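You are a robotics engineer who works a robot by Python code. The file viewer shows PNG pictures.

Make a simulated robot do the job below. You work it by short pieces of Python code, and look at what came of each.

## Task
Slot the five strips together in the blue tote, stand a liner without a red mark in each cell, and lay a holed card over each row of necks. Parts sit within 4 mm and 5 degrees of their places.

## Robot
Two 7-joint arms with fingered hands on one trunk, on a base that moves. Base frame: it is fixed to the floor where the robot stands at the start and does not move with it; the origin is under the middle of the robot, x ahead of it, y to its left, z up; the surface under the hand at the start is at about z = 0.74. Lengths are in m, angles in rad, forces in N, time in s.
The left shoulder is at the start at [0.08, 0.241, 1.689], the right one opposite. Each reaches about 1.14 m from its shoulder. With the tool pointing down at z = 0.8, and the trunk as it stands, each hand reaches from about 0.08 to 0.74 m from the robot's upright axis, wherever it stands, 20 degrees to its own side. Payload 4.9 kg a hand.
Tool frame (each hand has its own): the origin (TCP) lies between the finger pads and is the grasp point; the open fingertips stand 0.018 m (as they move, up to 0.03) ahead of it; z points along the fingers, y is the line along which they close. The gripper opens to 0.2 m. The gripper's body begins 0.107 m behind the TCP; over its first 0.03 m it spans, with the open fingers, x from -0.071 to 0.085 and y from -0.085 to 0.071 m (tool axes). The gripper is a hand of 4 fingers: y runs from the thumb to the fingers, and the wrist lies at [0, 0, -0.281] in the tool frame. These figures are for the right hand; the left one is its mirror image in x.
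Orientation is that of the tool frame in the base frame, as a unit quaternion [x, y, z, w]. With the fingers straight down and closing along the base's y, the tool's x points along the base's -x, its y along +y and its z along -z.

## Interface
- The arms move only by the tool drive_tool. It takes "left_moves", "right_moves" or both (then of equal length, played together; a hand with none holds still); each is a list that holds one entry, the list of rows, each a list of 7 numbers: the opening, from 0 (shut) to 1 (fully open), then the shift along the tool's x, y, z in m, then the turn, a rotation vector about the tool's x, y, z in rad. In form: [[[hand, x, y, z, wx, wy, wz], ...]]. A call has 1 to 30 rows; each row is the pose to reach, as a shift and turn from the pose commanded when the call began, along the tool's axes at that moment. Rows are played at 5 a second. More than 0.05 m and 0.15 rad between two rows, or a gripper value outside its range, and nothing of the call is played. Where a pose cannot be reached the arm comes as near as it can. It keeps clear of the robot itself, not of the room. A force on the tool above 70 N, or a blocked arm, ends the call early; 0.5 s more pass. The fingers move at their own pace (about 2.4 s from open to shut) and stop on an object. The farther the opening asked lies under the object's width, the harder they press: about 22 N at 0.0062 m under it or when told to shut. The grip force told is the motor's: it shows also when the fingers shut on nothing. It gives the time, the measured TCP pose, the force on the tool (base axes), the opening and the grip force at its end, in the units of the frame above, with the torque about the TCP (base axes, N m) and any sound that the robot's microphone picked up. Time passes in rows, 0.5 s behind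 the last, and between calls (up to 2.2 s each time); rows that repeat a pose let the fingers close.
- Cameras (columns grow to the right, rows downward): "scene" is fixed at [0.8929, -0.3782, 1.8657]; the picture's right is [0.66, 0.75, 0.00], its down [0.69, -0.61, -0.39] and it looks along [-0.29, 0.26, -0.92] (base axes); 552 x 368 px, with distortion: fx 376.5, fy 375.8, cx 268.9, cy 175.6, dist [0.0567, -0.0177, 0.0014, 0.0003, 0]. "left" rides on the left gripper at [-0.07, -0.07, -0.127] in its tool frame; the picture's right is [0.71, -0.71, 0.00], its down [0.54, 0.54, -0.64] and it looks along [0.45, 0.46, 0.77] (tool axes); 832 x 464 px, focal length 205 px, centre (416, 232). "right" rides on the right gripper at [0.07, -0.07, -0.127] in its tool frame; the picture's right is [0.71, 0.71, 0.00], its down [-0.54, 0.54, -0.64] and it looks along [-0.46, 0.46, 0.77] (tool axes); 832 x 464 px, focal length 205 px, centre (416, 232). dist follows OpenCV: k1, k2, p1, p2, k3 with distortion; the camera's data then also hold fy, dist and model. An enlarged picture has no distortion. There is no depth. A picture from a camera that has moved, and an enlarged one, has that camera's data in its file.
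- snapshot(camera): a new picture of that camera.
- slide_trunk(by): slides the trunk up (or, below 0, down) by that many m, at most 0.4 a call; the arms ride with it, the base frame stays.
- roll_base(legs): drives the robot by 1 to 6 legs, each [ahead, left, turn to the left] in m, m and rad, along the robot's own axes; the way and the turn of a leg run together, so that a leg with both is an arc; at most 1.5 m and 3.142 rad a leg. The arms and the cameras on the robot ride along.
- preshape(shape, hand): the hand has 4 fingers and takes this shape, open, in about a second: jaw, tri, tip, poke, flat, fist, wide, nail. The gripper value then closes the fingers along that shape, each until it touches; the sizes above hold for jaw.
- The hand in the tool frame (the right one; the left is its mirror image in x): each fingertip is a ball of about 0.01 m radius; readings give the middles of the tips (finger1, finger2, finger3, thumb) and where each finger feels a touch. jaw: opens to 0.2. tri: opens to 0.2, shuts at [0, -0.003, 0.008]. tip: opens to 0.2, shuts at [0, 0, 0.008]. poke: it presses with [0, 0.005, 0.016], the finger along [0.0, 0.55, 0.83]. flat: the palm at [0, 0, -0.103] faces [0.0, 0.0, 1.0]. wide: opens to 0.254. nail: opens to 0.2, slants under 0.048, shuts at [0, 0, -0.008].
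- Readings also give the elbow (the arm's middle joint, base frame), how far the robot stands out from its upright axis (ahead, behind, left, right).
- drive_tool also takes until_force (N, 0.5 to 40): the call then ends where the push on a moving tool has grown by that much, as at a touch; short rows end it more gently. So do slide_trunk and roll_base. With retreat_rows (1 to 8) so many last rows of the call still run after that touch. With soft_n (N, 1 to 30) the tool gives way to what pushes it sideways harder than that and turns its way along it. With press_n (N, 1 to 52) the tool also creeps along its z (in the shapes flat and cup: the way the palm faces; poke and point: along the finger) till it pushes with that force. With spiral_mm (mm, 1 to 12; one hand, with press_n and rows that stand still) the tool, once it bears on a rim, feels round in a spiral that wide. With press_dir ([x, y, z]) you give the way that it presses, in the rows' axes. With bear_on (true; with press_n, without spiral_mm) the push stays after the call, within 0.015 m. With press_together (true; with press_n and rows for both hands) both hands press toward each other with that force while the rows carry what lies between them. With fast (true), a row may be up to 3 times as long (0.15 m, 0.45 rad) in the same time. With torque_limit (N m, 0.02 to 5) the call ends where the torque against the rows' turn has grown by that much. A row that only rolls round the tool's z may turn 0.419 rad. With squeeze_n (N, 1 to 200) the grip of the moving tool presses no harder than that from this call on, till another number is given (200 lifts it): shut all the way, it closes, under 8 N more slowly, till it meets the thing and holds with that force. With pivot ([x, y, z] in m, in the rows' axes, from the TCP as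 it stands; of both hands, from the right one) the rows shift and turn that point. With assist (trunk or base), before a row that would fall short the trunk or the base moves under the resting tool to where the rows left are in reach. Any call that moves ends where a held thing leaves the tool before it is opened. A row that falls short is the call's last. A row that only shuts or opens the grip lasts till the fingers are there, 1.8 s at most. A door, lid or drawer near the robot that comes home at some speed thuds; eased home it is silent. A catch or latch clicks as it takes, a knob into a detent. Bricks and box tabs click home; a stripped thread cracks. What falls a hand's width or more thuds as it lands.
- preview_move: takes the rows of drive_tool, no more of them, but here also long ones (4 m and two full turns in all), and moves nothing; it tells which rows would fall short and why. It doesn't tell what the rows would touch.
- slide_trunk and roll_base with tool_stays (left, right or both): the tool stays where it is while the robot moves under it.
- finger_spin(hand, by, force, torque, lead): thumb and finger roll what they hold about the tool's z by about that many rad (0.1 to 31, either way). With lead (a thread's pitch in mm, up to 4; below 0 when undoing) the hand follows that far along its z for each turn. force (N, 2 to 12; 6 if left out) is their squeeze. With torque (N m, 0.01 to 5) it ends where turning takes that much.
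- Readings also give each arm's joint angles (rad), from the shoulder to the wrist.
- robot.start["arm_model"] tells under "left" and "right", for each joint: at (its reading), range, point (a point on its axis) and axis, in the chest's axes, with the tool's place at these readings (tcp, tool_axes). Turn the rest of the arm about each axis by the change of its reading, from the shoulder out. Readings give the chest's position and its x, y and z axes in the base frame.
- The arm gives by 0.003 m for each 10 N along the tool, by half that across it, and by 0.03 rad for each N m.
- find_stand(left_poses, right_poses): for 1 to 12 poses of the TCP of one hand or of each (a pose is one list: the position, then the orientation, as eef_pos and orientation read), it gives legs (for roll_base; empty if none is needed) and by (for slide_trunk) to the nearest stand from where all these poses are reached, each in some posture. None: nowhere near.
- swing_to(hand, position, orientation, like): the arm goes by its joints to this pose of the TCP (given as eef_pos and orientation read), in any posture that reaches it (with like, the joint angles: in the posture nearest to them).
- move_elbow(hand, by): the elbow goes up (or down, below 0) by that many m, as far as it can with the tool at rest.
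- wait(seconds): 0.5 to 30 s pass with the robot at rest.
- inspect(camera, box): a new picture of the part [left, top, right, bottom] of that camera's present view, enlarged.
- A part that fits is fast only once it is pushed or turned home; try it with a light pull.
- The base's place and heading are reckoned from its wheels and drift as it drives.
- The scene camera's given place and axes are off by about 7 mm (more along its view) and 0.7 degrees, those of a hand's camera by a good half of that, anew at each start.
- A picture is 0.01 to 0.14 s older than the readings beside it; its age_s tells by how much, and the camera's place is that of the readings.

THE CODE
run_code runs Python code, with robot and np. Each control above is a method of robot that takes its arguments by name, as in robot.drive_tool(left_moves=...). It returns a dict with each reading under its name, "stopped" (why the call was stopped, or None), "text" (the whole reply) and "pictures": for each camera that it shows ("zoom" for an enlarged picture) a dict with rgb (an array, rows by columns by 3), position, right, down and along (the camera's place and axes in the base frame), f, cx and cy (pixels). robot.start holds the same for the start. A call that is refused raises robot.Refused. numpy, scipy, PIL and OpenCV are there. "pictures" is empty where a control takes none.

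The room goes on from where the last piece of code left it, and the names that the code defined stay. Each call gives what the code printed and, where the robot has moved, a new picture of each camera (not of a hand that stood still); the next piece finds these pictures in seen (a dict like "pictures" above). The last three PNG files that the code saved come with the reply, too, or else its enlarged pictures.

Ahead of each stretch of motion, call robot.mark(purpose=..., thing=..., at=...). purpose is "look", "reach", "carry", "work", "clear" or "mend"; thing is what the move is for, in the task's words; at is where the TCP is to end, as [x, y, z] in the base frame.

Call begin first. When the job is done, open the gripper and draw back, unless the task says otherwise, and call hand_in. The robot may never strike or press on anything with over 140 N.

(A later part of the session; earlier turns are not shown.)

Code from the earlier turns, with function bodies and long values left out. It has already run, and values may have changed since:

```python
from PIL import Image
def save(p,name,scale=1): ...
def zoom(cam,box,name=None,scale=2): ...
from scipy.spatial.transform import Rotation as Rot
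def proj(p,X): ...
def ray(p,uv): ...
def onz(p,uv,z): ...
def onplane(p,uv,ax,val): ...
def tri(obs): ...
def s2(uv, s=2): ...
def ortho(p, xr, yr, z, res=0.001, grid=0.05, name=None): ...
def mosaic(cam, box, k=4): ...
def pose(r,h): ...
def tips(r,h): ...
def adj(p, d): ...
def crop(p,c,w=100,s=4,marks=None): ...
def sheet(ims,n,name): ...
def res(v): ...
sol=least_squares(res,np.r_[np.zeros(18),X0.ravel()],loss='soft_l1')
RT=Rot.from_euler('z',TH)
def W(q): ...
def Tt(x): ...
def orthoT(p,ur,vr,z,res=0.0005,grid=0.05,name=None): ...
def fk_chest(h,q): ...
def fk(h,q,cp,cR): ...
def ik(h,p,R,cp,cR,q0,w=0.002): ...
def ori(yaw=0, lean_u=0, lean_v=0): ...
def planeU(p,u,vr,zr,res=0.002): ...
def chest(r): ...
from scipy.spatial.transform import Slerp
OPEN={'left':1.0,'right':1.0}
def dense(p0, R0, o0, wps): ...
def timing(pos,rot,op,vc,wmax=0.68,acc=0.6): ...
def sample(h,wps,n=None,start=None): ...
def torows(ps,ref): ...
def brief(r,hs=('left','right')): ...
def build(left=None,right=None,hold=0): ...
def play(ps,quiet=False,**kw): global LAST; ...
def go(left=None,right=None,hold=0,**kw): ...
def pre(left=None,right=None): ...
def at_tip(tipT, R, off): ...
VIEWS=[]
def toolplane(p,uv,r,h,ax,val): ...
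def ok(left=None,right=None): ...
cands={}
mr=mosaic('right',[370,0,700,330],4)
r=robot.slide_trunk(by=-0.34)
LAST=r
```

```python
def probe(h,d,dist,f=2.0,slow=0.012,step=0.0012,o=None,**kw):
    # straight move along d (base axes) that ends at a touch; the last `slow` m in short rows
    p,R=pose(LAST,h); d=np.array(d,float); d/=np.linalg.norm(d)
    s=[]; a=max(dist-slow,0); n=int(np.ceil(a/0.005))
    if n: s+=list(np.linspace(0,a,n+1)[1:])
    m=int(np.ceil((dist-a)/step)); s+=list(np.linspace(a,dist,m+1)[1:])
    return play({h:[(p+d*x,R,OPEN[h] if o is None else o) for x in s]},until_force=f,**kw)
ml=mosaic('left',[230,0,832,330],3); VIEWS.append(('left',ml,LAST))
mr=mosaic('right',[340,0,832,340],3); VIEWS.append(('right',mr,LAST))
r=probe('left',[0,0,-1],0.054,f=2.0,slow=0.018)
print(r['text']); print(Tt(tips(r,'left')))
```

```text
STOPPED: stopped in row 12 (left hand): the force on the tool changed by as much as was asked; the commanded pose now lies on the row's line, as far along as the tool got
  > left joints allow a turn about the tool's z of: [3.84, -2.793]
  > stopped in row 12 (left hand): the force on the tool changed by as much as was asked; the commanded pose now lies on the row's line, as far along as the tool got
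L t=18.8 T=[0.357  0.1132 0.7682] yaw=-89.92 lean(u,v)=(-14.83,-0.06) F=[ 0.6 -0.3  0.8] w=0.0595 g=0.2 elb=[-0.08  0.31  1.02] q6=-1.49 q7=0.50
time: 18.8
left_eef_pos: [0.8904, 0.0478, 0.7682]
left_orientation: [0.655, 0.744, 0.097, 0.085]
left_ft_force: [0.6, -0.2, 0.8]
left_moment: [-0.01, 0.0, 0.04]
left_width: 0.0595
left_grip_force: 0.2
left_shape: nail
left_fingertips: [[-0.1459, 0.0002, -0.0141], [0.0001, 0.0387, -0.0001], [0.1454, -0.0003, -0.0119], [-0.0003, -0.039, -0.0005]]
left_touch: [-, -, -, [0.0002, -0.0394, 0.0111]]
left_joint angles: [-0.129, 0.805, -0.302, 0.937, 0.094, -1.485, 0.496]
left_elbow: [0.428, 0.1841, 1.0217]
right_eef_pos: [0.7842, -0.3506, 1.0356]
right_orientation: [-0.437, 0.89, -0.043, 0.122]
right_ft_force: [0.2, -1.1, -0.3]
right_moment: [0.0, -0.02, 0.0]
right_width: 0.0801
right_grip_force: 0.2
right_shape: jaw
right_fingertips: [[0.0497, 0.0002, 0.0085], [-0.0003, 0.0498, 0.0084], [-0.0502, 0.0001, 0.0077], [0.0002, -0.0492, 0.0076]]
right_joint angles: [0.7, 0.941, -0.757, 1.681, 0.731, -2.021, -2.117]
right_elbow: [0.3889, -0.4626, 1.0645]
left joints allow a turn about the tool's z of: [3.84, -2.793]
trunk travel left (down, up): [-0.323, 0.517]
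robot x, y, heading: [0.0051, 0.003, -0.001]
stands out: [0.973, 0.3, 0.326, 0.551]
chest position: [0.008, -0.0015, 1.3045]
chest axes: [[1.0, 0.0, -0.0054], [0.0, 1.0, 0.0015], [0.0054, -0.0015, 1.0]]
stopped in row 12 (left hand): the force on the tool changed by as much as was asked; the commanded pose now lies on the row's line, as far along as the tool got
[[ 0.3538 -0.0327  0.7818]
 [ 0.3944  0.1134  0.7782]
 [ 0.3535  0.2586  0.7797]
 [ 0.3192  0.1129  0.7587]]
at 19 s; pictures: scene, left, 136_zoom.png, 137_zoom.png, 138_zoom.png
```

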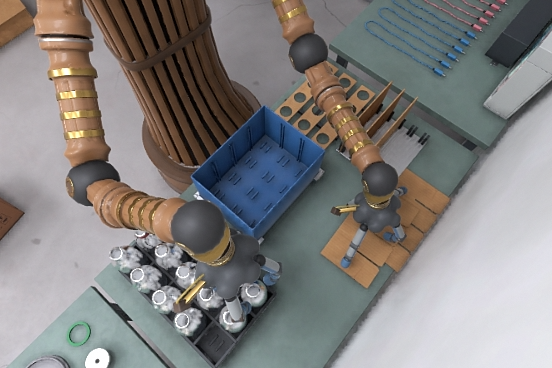

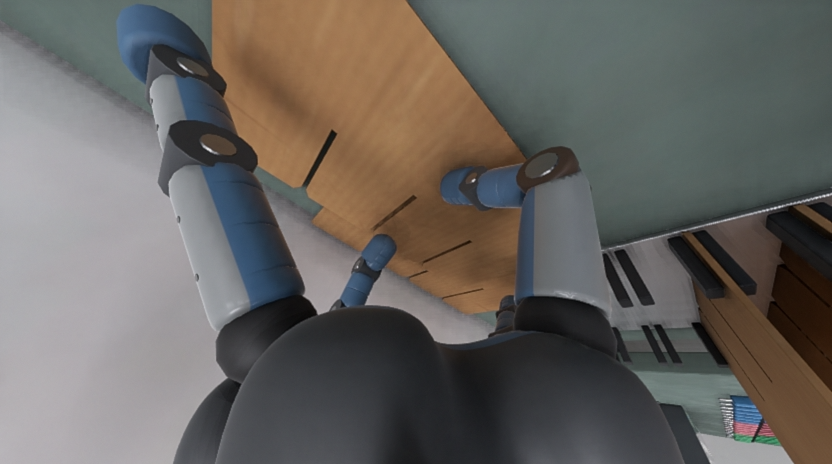

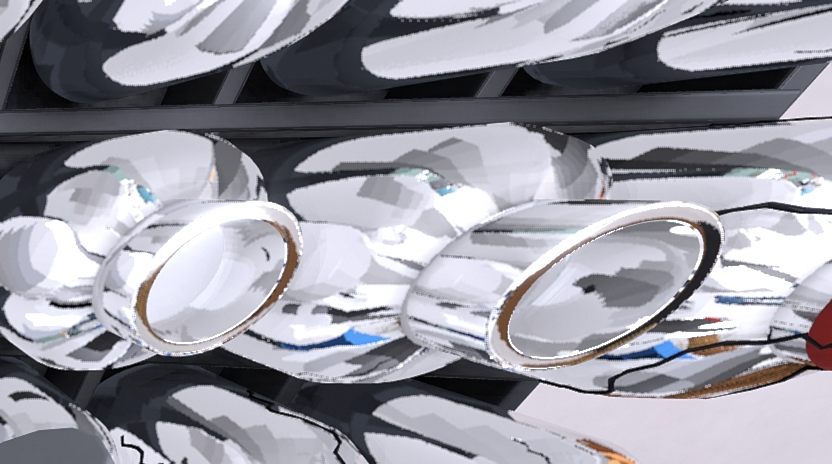

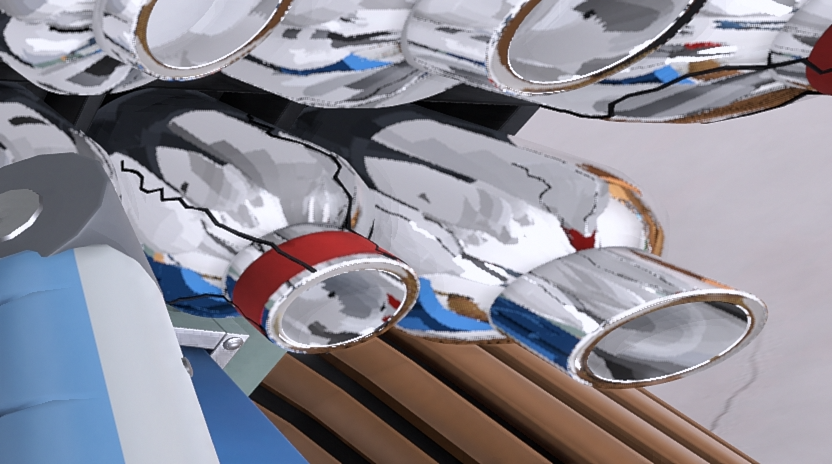

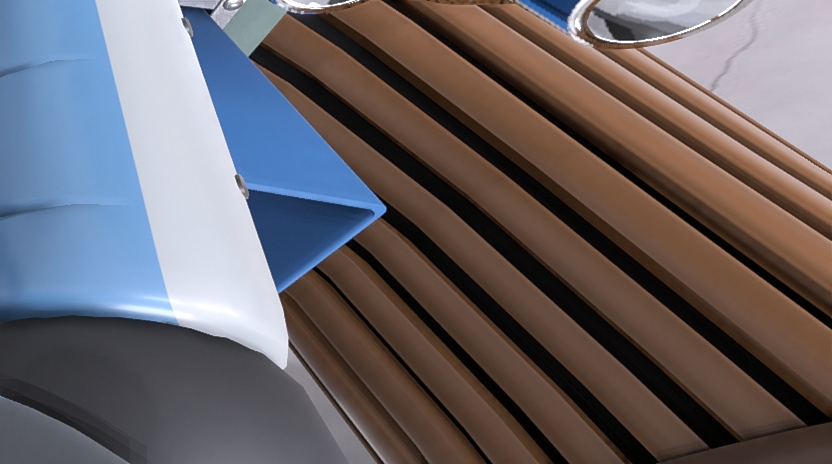

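```python
ZT=0.7403
def tiny(): Image.new('RGB',(8,8)).save('z.png')
def about(h,off,wps_T,n=6):
    # waypoints for a tool-frame point off: list of (pointT, R, extra dict); densified so that the point goes straight
    p0,R0=pose(LAST,h); a=p0+R0.apply(off); out=[]; o0=OPEN[h]
    for T_,R1,ex in wps_T:
        b=W(T_); sl=Slerp([0,1],Rot.concatenate([R0,R1])); o1=ex.get('o',o0)
        for t in np.linspace(0,1,n+1)[1:]:
            R=sl(t); d=dict(ex); d.update(p=a+(b-a)*t-R.apply(off),R=R,o=o0+(o1-o0)*t); d.pop('b',None); out.append(d)
        a,R0,o0=b,R1,o1
    return out
NT=np.array([0,-0.0394,0.0111])
p,R=pose(LAST,'left'); c=Tt(p+R.apply(NT)); print(c)
w=about('left',NT,[(c+[-0.112,-0.118,-0.003],ori(-90,-4),dict(v=0.06))])
print(ok(left=w))
robot.mark(purpose='work',thing='upper long strip',at=[float(x) for x in w[-1]['p']])
ps=build(left=w); ps['left']=[(p,R,OPEN['left'])]*3+ps['left']
r=play(ps,press_n=3.0,press_dir=[float(x) for x in R.inv().apply([0,0,-1])])
print(r.get('left_touch'),r['left_fingertips'])
```

```text
[0.3218 0.1132 0.7474]
True
  > left joints allow a turn about the tool's z of: [3.84, -2.618]
L t=22.6 T=[ 0.2495 -0.0051  0.7548] yaw=-89.82 lean(u,v)=(-4.05,0.09) F=[-0.  -0.1 -0.5] w=0.0592 g=0.1 elb=[-0.11  0.24  1.03] q6=-1.63 q7=0.66
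None [[-0.1459, 0.0002, -0.0141], [0.0001, 0.0387, -0.0001], [0.1454, -0.0003, -0.0119], [0.0001, -0.0417, 0.0011]]
at 23 s; pictures: scene, left
```

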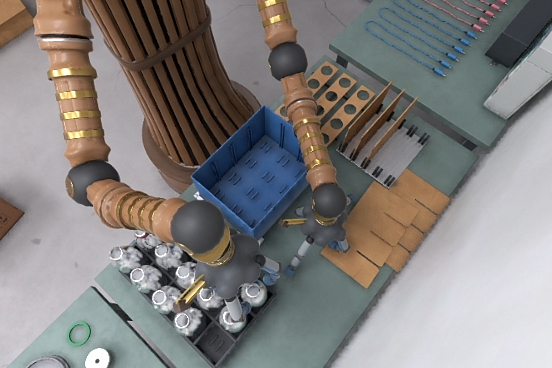

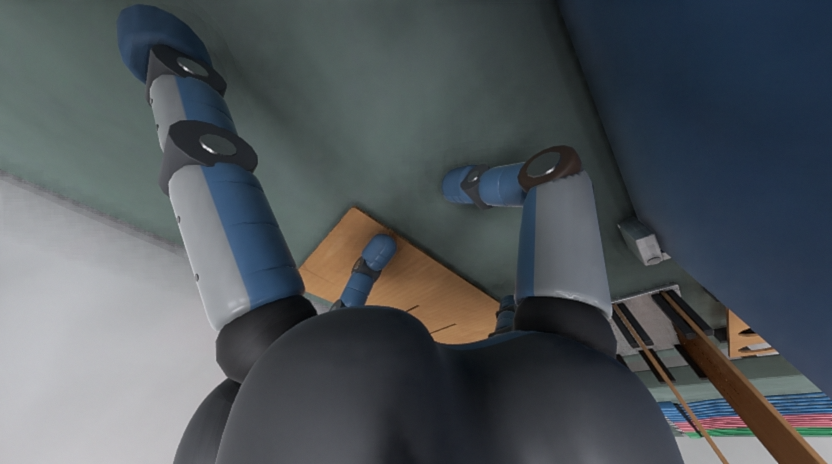

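```python
p,R=pose(LAST,'left')
w=[dict(p=p+[0,0,0.025],o=0.35,b=0.02),dict(p=W([0.328,0.095,0.780]),R=ori(-90,0),o=0.75)]
print(ok(left=w+[dict(p=W([0.328,0.095,0.762]))]))
robot.mark(purpose='mend',thing='upper long strip',at=[float(x) for x in W([0.328,0.095,0.765])])
r=go(left=w)
r=probe('left',[0,0,-1],0.022,f=2.0,slow=0.014)
print(r.get('left_touch'),r['left_fingertips'],Tt(tips(r,'left')))
```

```text
True
  > left joints allow a turn about the tool's z of: [3.491, -2.618]
L t=24.6 T=[0.3282 0.0955 0.7803] yaw=-90.14 lean(u,v)=(0.16,-0.01) F=[-1.2  0.3 -0.3] w=0.1352 g=0.1 elb=[-0.05  0.28  1.09] q6=-1.61 q7=0.46
STOPPED: stopped in row 9 (left hand): the force on the tool changed by as much as was asked; the commanded pose now lies on the row's line, as far along as the tool got
  > left joints allow a turn about the tool's z of: [3.491, -2.618]
  > stopped in row 9 (left hand): the force on the tool changed by as much as was asked; the commanded pose now lies on the row's line, as far along as the tool got
L t=27.1 T=[0.3282 0.0952 0.7644] yaw=-90.14 lean(u,v)=(-0.09,-0.08) F=[ 0.1 -0.6  1.4] w=0.1460 g=0.0 elb=[-0.05  0.27  1.09] q6=-1.57 q7=0.45
[None, [-0.0025, 0.0872, 0.0192], None, None] [[-0.1459, 0.0002, -0.0141], [-0.0004, 0.0847, 0.0083], [0.1454, -0.0003, -0.0119], [0.0002, -0.0851, 0.0075]] [[ 0.328  -0.0507  0.7783]
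 [ 0.4129  0.0946  0.7562]
 [ 0.3283  0.2406  0.7765]
 [ 0.2431  0.0956  0.7568]]
at 27 s; pictures: scene, left
```

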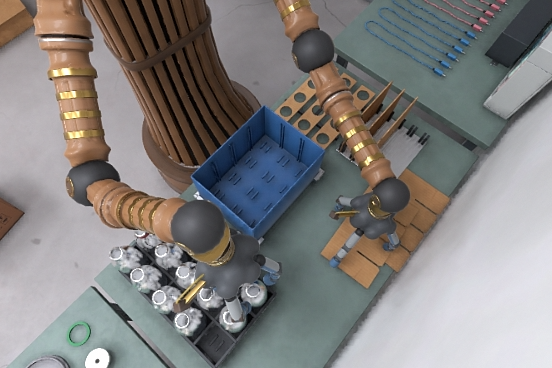

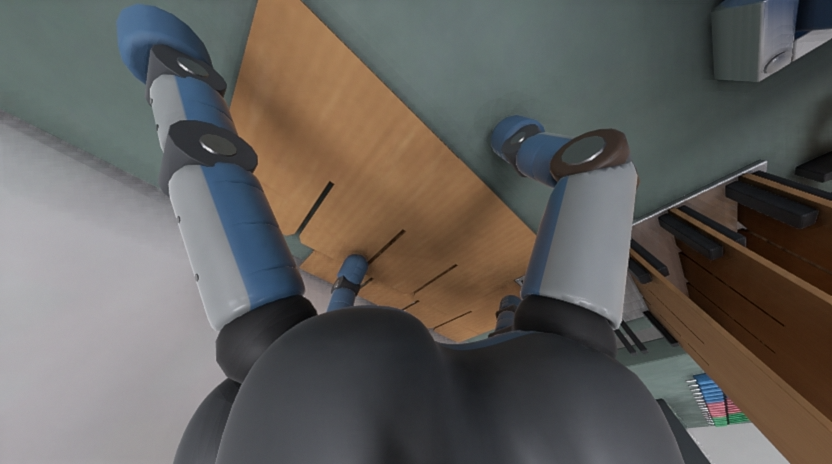

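```python
p,R=pose(LAST,'left')
w=[dict(p=p+RT.apply([-0.096,-0.120,-0.001]),v=0.06)]
print(ok(left=w))
robot.mark(purpose='work',thing='upper long strip',at=[float(x) for x in w[-1]['p']])
ps=build(left=w); ps['left']=[(p,R,OPEN['left'])]*2+ps['left']
r=play(ps,press_n=3.0,press_dir=[float(x) for x in R.inv().apply([0,0,-1])])
print(r.get('left_touch'),r['left_fingertips'],Tt(tips(r,'left')))
```

```text
True
  > left joints allow a turn about the tool's z of: [3.84, -2.618]
L t=30.6 T=[ 0.2305 -0.0255  0.7629] yaw=-89.98 lean(u,v)=(-0.42,-0.22) F=[0.1 0.9 2.9] w=0.1491 g=0.1 elb=[-0.1   0.23  1.04] q6=-1.68 q7=0.67
[None, [0.0066, 0.0883, 0.0188], None, None] [[-0.1459, 0.0002, -0.0141], [0.0001, 0.084, 0.009], [0.1454, -0.0003, -0.0119], [0.0002, -0.0851, 0.0075]] [[ 0.2307 -0.1714  0.7764]
 [ 0.3146 -0.0253  0.7545]
 [ 0.2301  0.1199  0.7753]
 [ 0.1455 -0.0253  0.7548]]
at 31 s; pictures: scene, left
```

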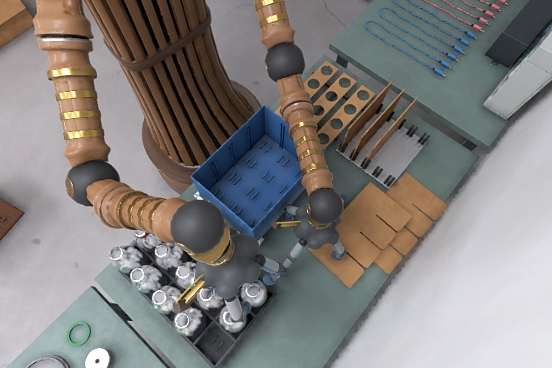

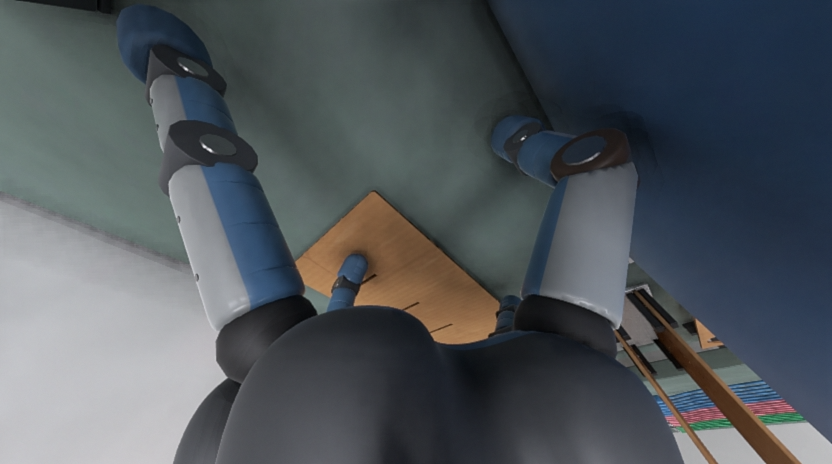

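```python
ms=mosaic('scene',[270,150,460,310],4); msA=adj(ms,sol.x[0:6])
orthoT(msA,(0.1,0.52),(-0.25,0.42),0.7365,name='a.png')
ml=mosaic('left',[280,150,560,360],5); save(ml,'b.png')
```

```text
at 31 s; pictures: a.png, b.png
```

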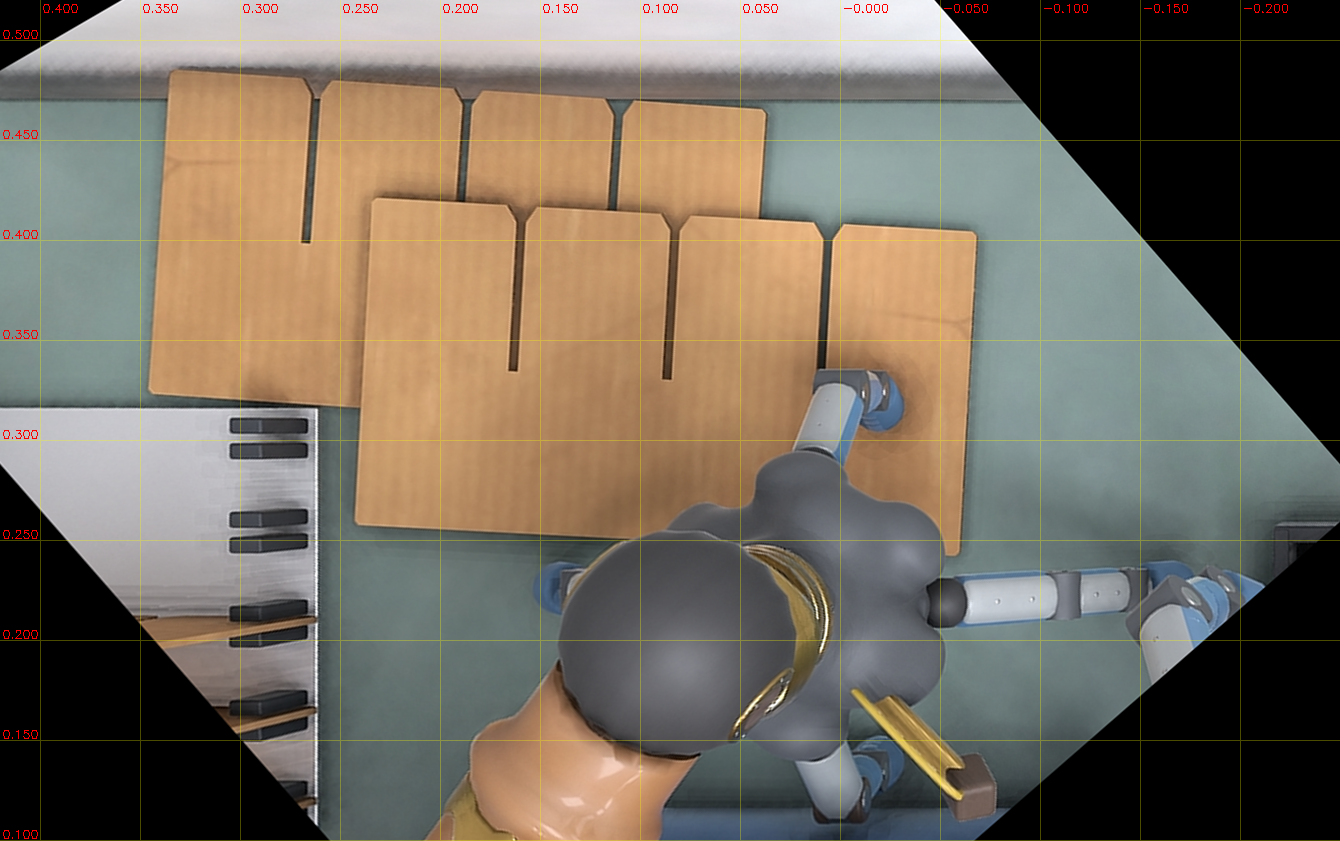

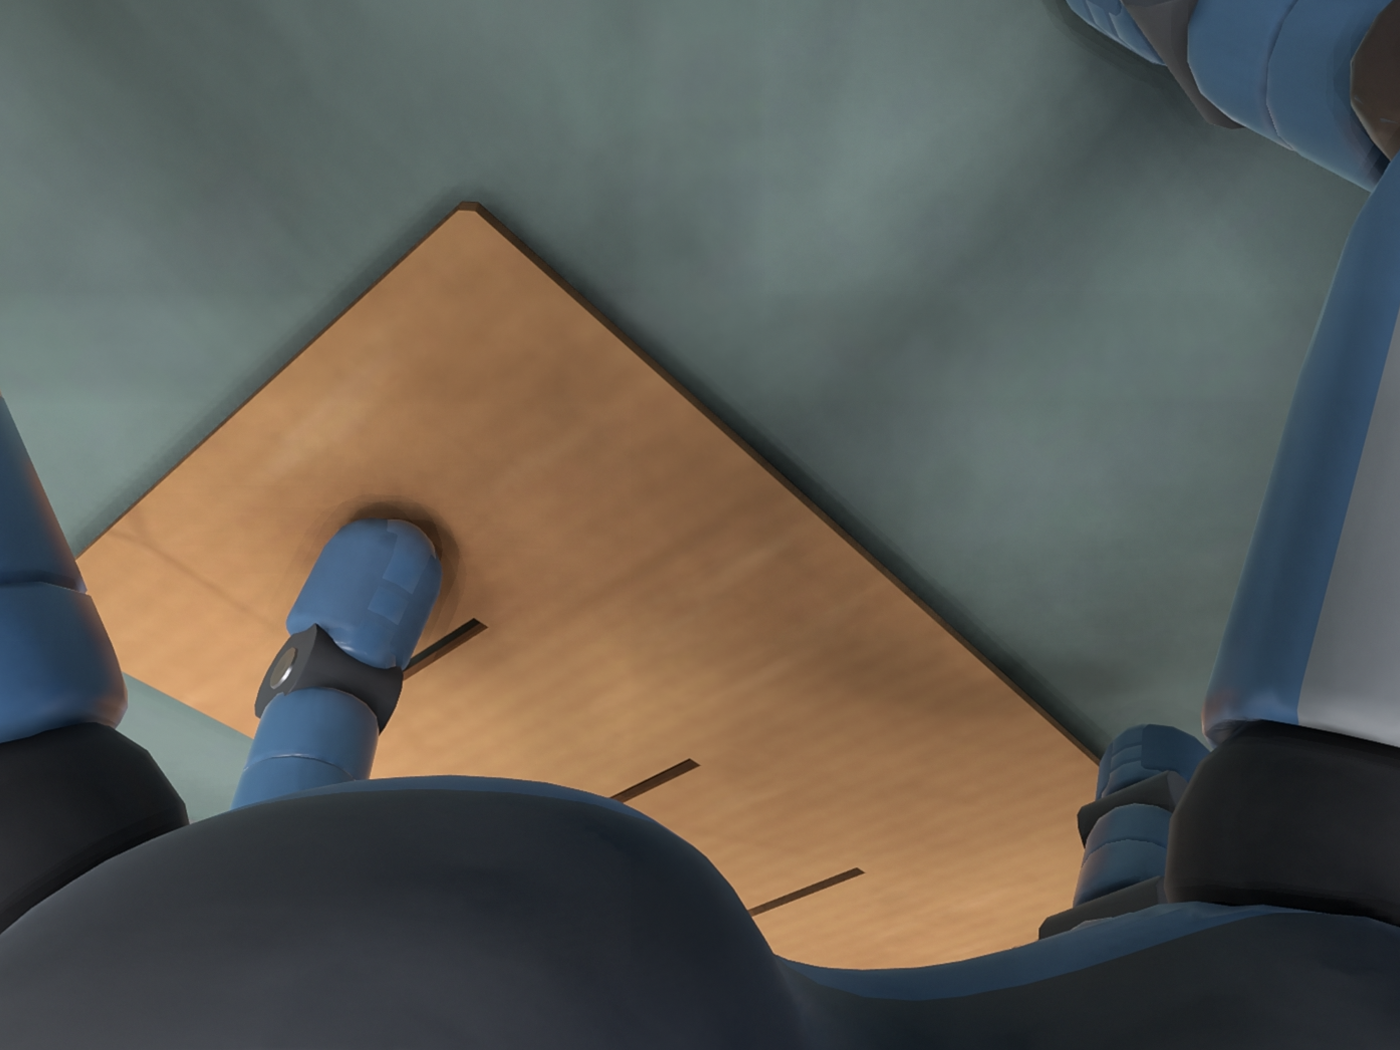

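```python
p,R=pose(LAST,'left')
R1=ori(-93,0,-5); FO=np.array([0,0.09,0.008])
pa=at_tip([0.431,0.161,0.7435+0.0115+0.016],R1,FO); print(Tt(pa))
w=[dict(p=p+[0,0,0.022],b=0.02),dict(p=pa+[0,0,0.008]+RT.apply([-0.02,-0.03,0]),R=R1,o=0.8,b=0.02),dict(p=pa)]
print(ok(left=w+[dict(p=pa-[0,0,0.02])]))
for q in (pa,pa-[0,0,0.016]): print(Tt(q+R1.apply([[0.1454,0,-0.012],[-0.1459,0,-0.014],[0,-0.09,0.008]])))
robot.mark(purpose='mend',thing='upper long strip',at=[float(x) for x in pa-[0,0,0.016]])
r=go(left=w); print(Tt(tips(r,'left')))
```

```text
[0.3411 0.165  0.7794]
True
[[0.3487 0.3086 0.804 ]
 [0.3335 0.0186 0.7806]
 [0.2512 0.1704 0.7718]]
[[0.3487 0.3086 0.788 ]
 [0.3335 0.0186 0.7646]
 [0.2512 0.1704 0.7558]]
  > left joints allow a turn about the tool's z of: [3.491, -2.793]
L t=32.9 T=[0.3429 0.1652 0.7776] yaw=-92.96 lean(u,v)=(0.23,-4.74) F=[ 0.  -0.5  0.3] w=0.1563 g=0.0 elb=[-0.05  0.3   1.08] q6=-1.64 q7=0.35
[[0.3356 0.0188 0.7796]
 [0.4322 0.1613 0.7689]
 [0.3502 0.309  0.8014]
 [0.2538 0.1709 0.7697]]
at 33 s; pictures: scene, left
```

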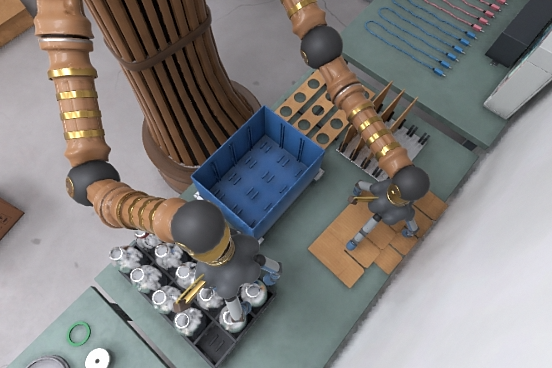

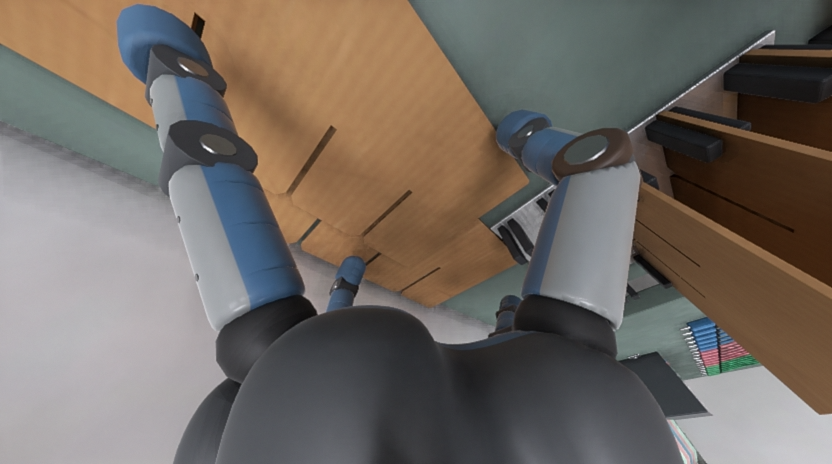

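```python
FO=np.array([0,0.095,0.008])
p,R=pose(LAST,'left')
pa=at_tip([0.430,0.161,0.7435+0.0115+0.006],R,FO)
ps=[(p+(pa-p)*t,R,0.85) for t in (0.4,0.8,1.0)]+[(pa-[0,0,0.0012*i],R,0.85) for i in range(1,9)]
r=play({'left':ps},until_force=1.8)
print(r.get('left_touch'),r['left_fingertips'],Tt(tips(r,'left')))
```

```text
STOPPED: stopped in row 10 (left hand): the force on the tool changed by as much as was asked; the commanded pose now lies on the row's line, as far along as the tool got
  > left joints allow a turn about the tool's z of: [3.491, -2.793]
  > stopped in row 10 (left hand): the force on the tool changed by as much as was asked; the commanded pose now lies on the row's line, as far along as the tool got
L t=35.5 T=[0.3357 0.1653 0.7622] yaw=-92.97 lean(u,v)=(0.16,-4.65) F=[ 0.2 -0.1  0.8] w=0.1675 g=0.1 elb=[-0.05  0.3   1.07] q6=-1.63 q7=0.35
[None, [-0.0057, 0.0997, 0.0173], None, None] [[-0.1459, 0.0002, -0.0141], [-0.0001, 0.0947, 0.0076], [0.1454, -0.0003, -0.0119], [-0.0004, -0.0948, 0.0081]] [[0.3283 0.019  0.7645]
 [0.4302 0.161  0.754 ]
 [0.343  0.3091 0.7858]
 [0.241  0.1705 0.7548]]
at 36 s; pictures: scene, left
```

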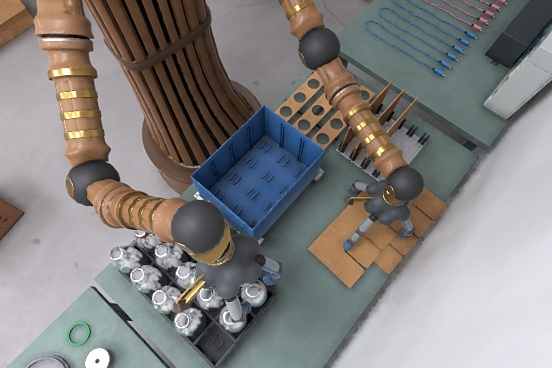

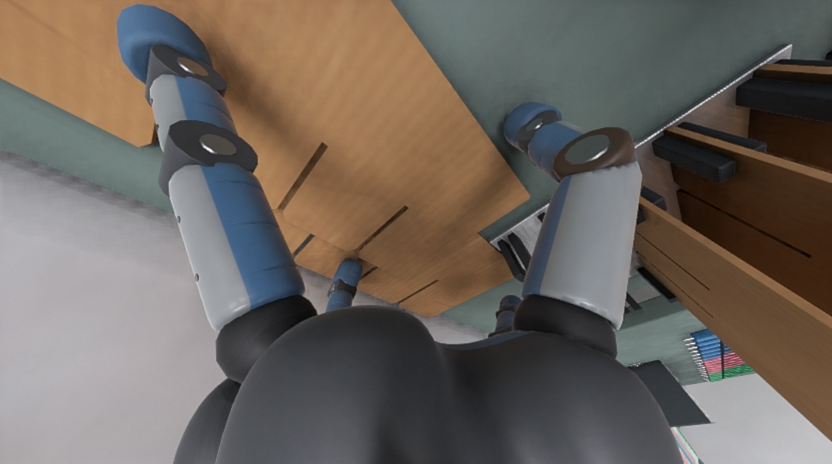

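```python
p,R=pose(LAST,'left')
w=[dict(p=p+RT.apply([-0.013,-0.001,0]),v=0.03,b=0.004),dict(p=p+RT.apply([-0.101,-0.087,0]),v=0.05)]
print(ok(left=w))
robot.mark(purpose='work',thing='upper long strip',at=[float(x) for x in w[-1]['p']])
r=go(left=w,press_n=1.5,press_dir=[float(x) for x in R.inv().apply([0,0,-1])])
print(r.get('left_touch'),r['left_fingertips'],Tt(tips(r,'left')))
ms=mosaic('scene',[270,150,460,310],4); msA=adj(ms,sol.x[0:6])
orthoT(msA,(0.1,0.52),(-0.25,0.42),0.7365,name='a.png');
```

```text
True
  > left joints allow a turn about the tool's z of: [3.84, -2.793]
L t=39.0 T=[0.2328 0.0786 0.7639] yaw=-92.97 lean(u,v)=(0.14,-4.81) F=[-0.4 -0.8  1.4] w=0.1692 g=0.1 elb=[-0.12  0.28  1.  ] q6=-1.82 q7=0.52
[None, [-0.0032, 0.0934, 0.015], None, None] [[-0.1459, 0.0002, -0.0141], [-0.0001, 0.0947, 0.0076], [0.1464, -0.0003, -0.0133], [-0.0004, -0.0948, 0.0081]] [[ 0.2254 -0.0677  0.7657]
 [ 0.3273  0.0743  0.7557]
 [ 0.2402  0.2232  0.7894]
 [ 0.1381  0.0838  0.7564]]
at 39 s; pictures: scene, left, a.png
```

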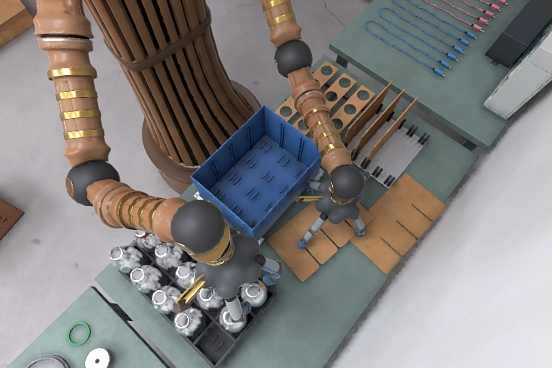

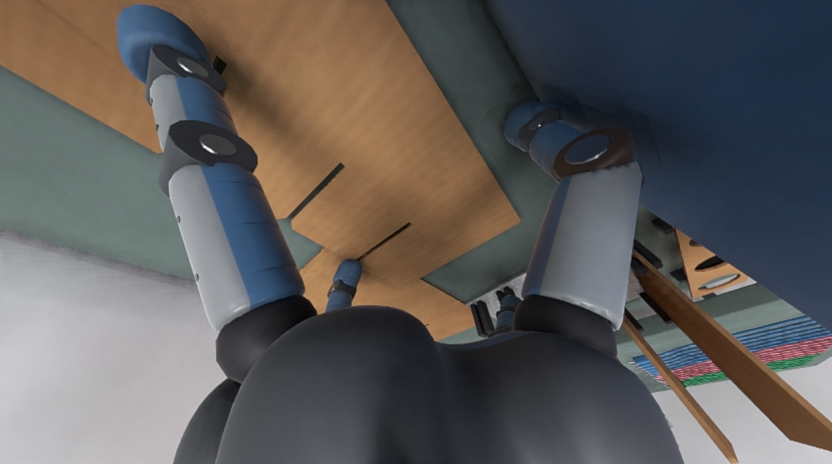

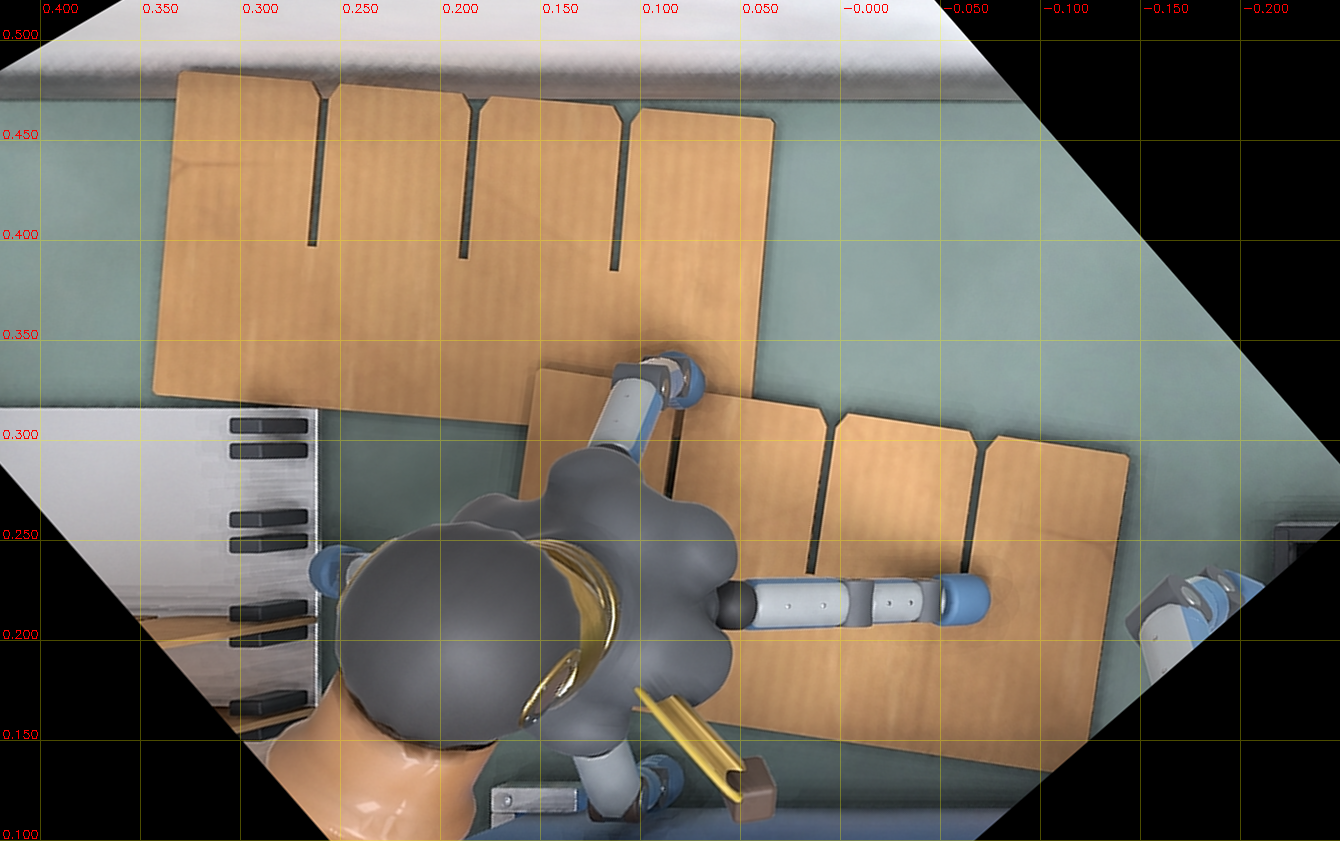

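```python
def tilt_x(R,deg): return R*Rot.from_euler('x',deg,degrees=True)
RN=tilt_x(ori(-128),5.5)
print(RT.inv().apply(RN.apply([[0,0.032,0],[0,-0.032,0]])))
FN=np.array([0,0.032,-0.008])
p,R=pose(LAST,'left')
pa=at_tip([0.346,0.116,0.7435+0.012+0.012],RN,FN); print(Tt(pa))
w=[dict(p=p+[0,0,0.02]+RT.apply([0.008,0,0]),b=0.01),dict(p=pa+[0,0,0.014],R=RN,o=0.22,b=0.005),dict(p=pa)]
print(ok(left=w+[dict(p=pa-[0,0,0.02])]))
print(Tt(pa+RN.apply([[0.1454,0,-0.012],[-0.1459,0,-0.014],[0,-0.032,-0.008],[-0.076,-0.08,-0.135]])))
```

```text
[[ 0.0251 -0.0196 -0.0031]
 [-0.0251  0.0196  0.0031]]
[0.3203 0.1361 0.7626]
True
[[0.4107 0.25   0.7745]
 [0.2315 0.0203 0.7765]
 [0.2958 0.1552 0.7736]
 [0.221  0.1173 0.9047]]
at 39 s; pictures: scene
```

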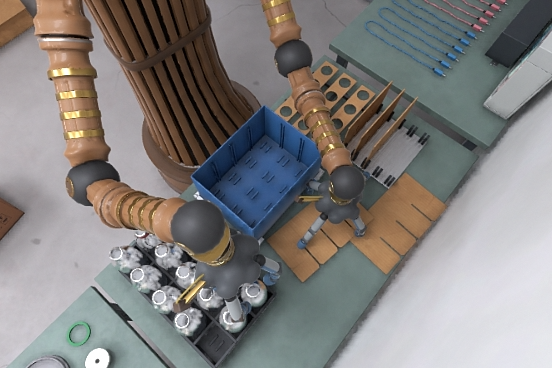

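```python
robot.mark(purpose='reach',thing='upper long strip',at=[float(x) for x in pa-[0,0,0.012]])
r=go(left=w); print(r['left_fingertips'],Tt(tips(r,'left')))
r=probe('left',[0,0,-1],0.017,f=1.8,slow=0.012)
print(r.get('left_touch'),r['left_fingertips'],Tt(tips(r,'left')))
p=zoom('left',[330,160,490,270],'a.png',1.5)
```

```text
> left joints allow a turn about the tool's z of: [2.793, -3.316]
L t=42.3 T=[0.3213 0.1346 0.7601] yaw=-128.19 lean(u,v)=(4.61,-3.07) F=[ 0.1 -0.3 -0.3] w=0.0460 g=0.0 elb=[-0.04  0.28  1.11] q6=-1.61 q7=-0.23
[[-0.1464, 0.0001, -0.0122], [-0.0003, 0.0319, -0.0077], [0.1421, -0.0003, -0.0104], [-0.0004, -0.0323, -0.0076]] [[0.2319 0.0187 0.7733]
 [0.3467 0.1143 0.7647]
 [0.4097 0.246  0.7694]
 [0.2964 0.1537 0.7708]]
STOPPED: stopped in row 11 (left hand): the force on the tool changed by as much as was asked; the commanded pose now lies on the row's line, as far along as the tool got
  > left joints allow a turn about the tool's z of: [2.793, -3.316]
  > stopped in row 11 (left hand): the force on the tool changed by as much as was asked; the commanded pose now lies on the row's line, as far along as the tool got
L t=45.0 T=[0.3235 0.1343 0.748 ] yaw=-128.19 lean(u,v)=(4.61,-3.07) F=[0.2 0.7 1.5] w=0.0468 g=0.0 elb=[-0.04  0.27  1.12] q6=-1.54 q7=-0.25
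[None, [-0.0002, 0.0321, 0.0018], None, None] [[-0.1464, 0.0001, -0.0122], [0.0002, 0.0306, -0.0091], [0.1442, -0.0002, -0.0113], [-0.0004, -0.0323, -0.0076]] [[0.2341 0.0185 0.7612]
 [0.3483 0.1152 0.7541]
 [0.4133 0.2472 0.7582]
 [0.2986 0.1535 0.7587]]
at 45 s; pictures: scene, left, a.png
```

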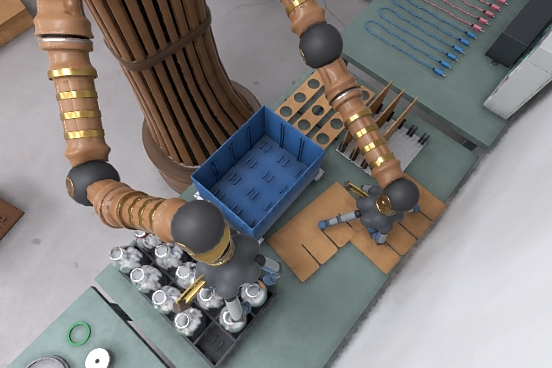

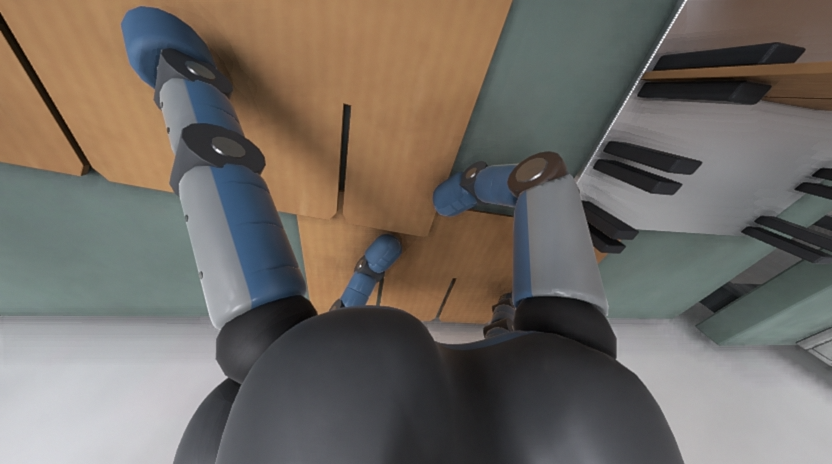

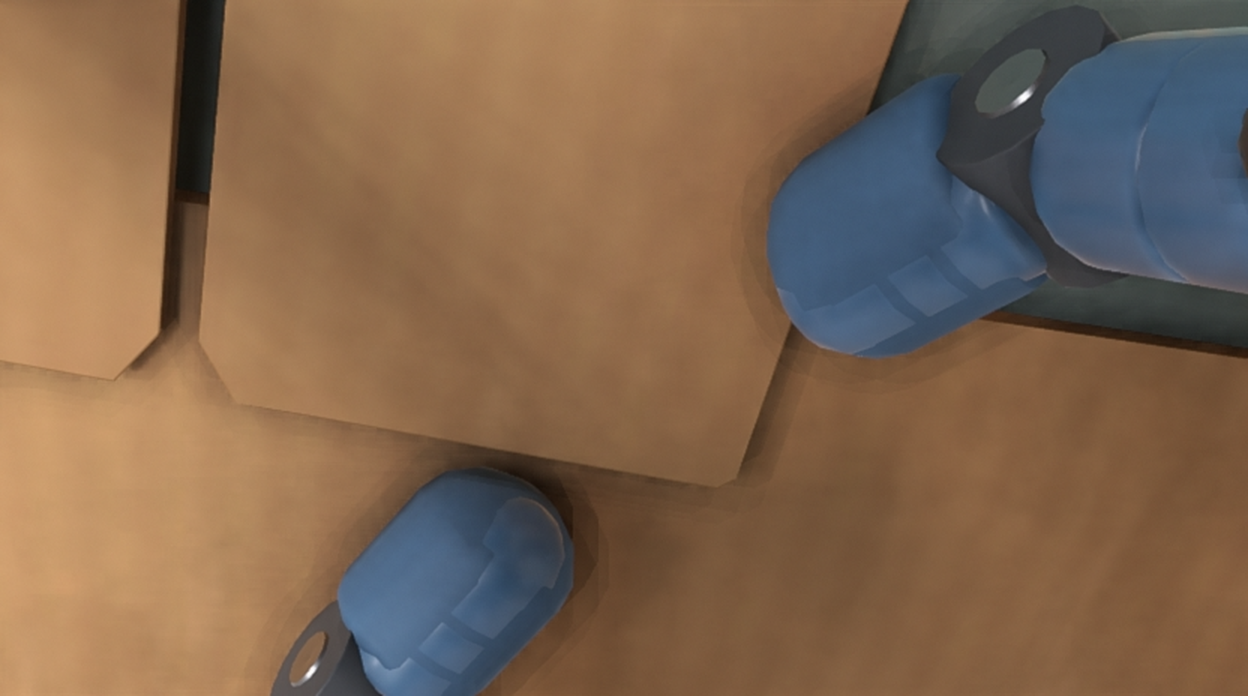

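```python
p,R=pose(LAST,'left'); FN=np.array(LAST['left_fingertips'][1]); c=Tt(p+R.apply(FN))
w=about('left',FN,[([0.297,0.102,c[2]],tilt_x(ori(-128),7),dict(v=0.025))],n=3)
print(ok(left=w))
robot.mark(purpose='work',thing='upper long strip',at=[float(x) for x in w[-1]['p']])
r=go(left=w,hold=2,press_n=1.5,press_dir=[float(x) for x in R.inv().apply([0,0,-1])])
print(r.get('left_touch'),r['left_fingertips'],Tt(tips(r,'left')))
ms=mosaic('scene',[250,150,460,310],4); msA=adj(ms,sol.x[0:6])
orthoT(msA,(0.1,0.52),(-0.25,0.42),0.7365,name='b.png');
p=zoom('left',[330,160,490,270],'a.png',1.2)
```

```text
True
  > left joints allow a turn about the tool's z of: [2.967, -3.316]
L t=47.9 T=[0.2699 0.1236 0.7487] yaw=-127.89 lean(u,v)=(5.15,-4.34) F=[-0.6 -0.8  1.6] w=0.0467 g=0.0 elb=[-0.08  0.3   1.04] q6=-1.76 q7=-0.15
[None, [0.0006, 0.0336, 0.0018], None, None] [[-0.1464, 0.0001, -0.0122], [0.0001, 0.0323, -0.008], [0.1442, -0.0002, -0.0113], [-0.0004, -0.0323, -0.0076]] [[0.1811 0.0072 0.7601]
 [0.296  0.1034 0.7529]
 [0.3594 0.2367 0.7606]
 [0.245  0.1425 0.76  ]]
at 48 s; pictures: scene, left, b.png, a.png
```

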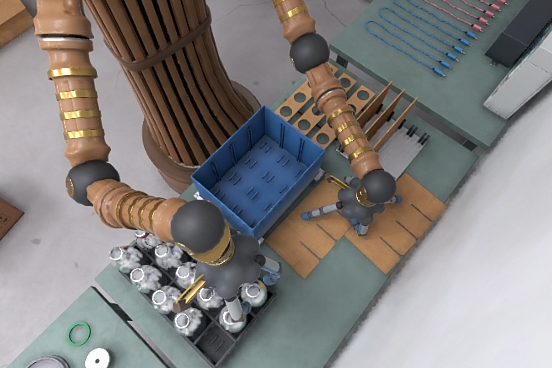

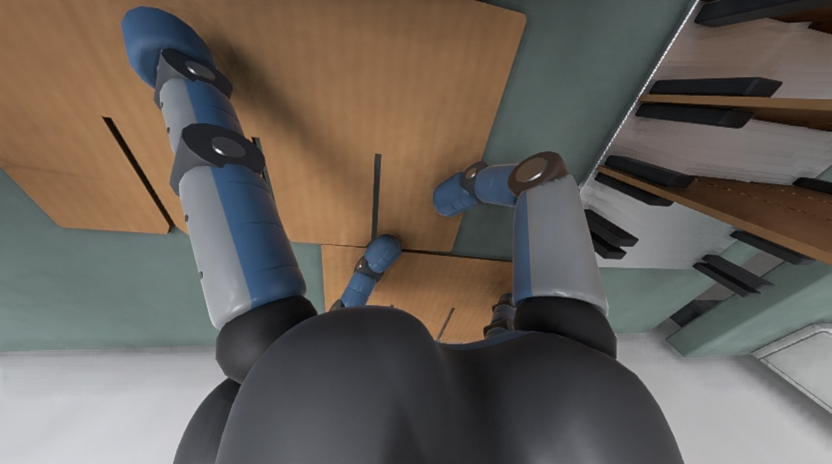

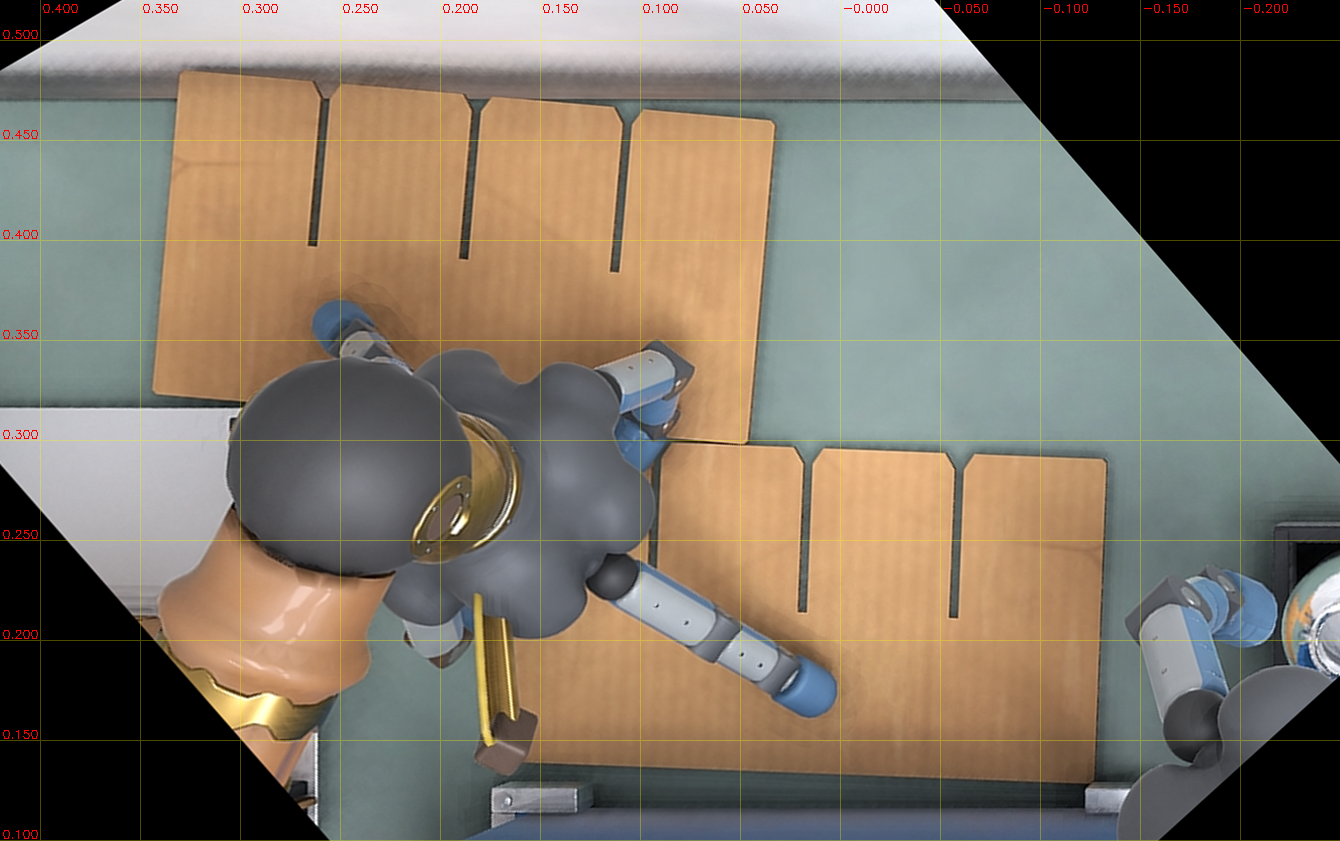

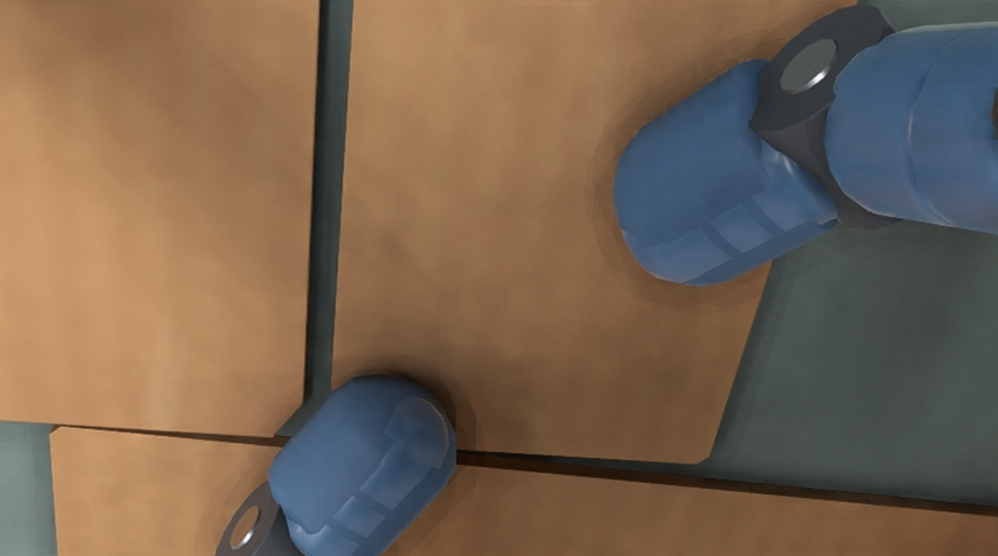

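```python
p,R=pose(LAST,'left')
robot.mark(purpose='clear',thing='upper long strip',at=[float(x) for x in W([0.265,0.11,0.83])])
w=[dict(p=W([0.27,0.115,0.83]))]
print(ok(left=w)); r=go(left=w)
r=robot.preshape(shape='jaw',hand='left'); LAST=r; OPEN['left']=1.0
robot.mark(purpose='reach',thing='upper long strip',at=[float(x) for x in W([0.28,-0.125,0.76])])
r=robot.preshape(shape='nail',hand='right'); LAST=r; OPEN['right']=1.0; brief(r); print(r['left_fingertips'],r['right_fingertips'])
ms=mosaic('scene',[250,150,460,310],4); msA=adj(ms,sol.x[0:6])
orthoT(msA,(0.1,0.52),(-0.25,0.42),0.7365,name='b.png');
```

```text
True
  > left joints allow a turn about the tool's z of: [3.142, -3.491]
L t=49.8 T=[0.2712 0.1137 0.8293] yaw=-127.82 lean(u,v)=(5.48,-4.83) F=[-0.1  0.2  0.6] w=0.0470 g=0.1 elb=[-0.07  0.29  1.06] q6=-1.92 q7=-0.13
L t=51.7 T=[0.2712 0.1137 0.8293] yaw=-127.82 lean(u,v)=(5.48,-4.83) F=[ 0.3 -0.  -0.4] w=0.2000 g=0.0 elb=[-0.07  0.29  1.06] q6=-1.92 q7=-0.13
R t=51.7 T=[ 0.2017 -0.2687  1.0356] yaw=44.13 lean(u,v)=(-14.87,0.12) F=[ 0.4  0.3 -0.5] w=0.1922 g=0.0 elb=[-0.21 -0.33  1.07] q6=-2.02 q7=-2.12
[[-0.1099, -0.0005, 0.0086], [0.0003, 0.11, 0.0074], [0.1097, 0.0005, 0.0079], [-0.0002, -0.1087, 0.0089]] [[0.1381, 0.0001, -0.0068], [0.0004, 0.1079, 0.0087], [-0.1412, -0.0006, -0.0089], [-0.0006, -0.1088, 0.0086]]
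at 52 s; pictures: scene, right, left, b.png
```

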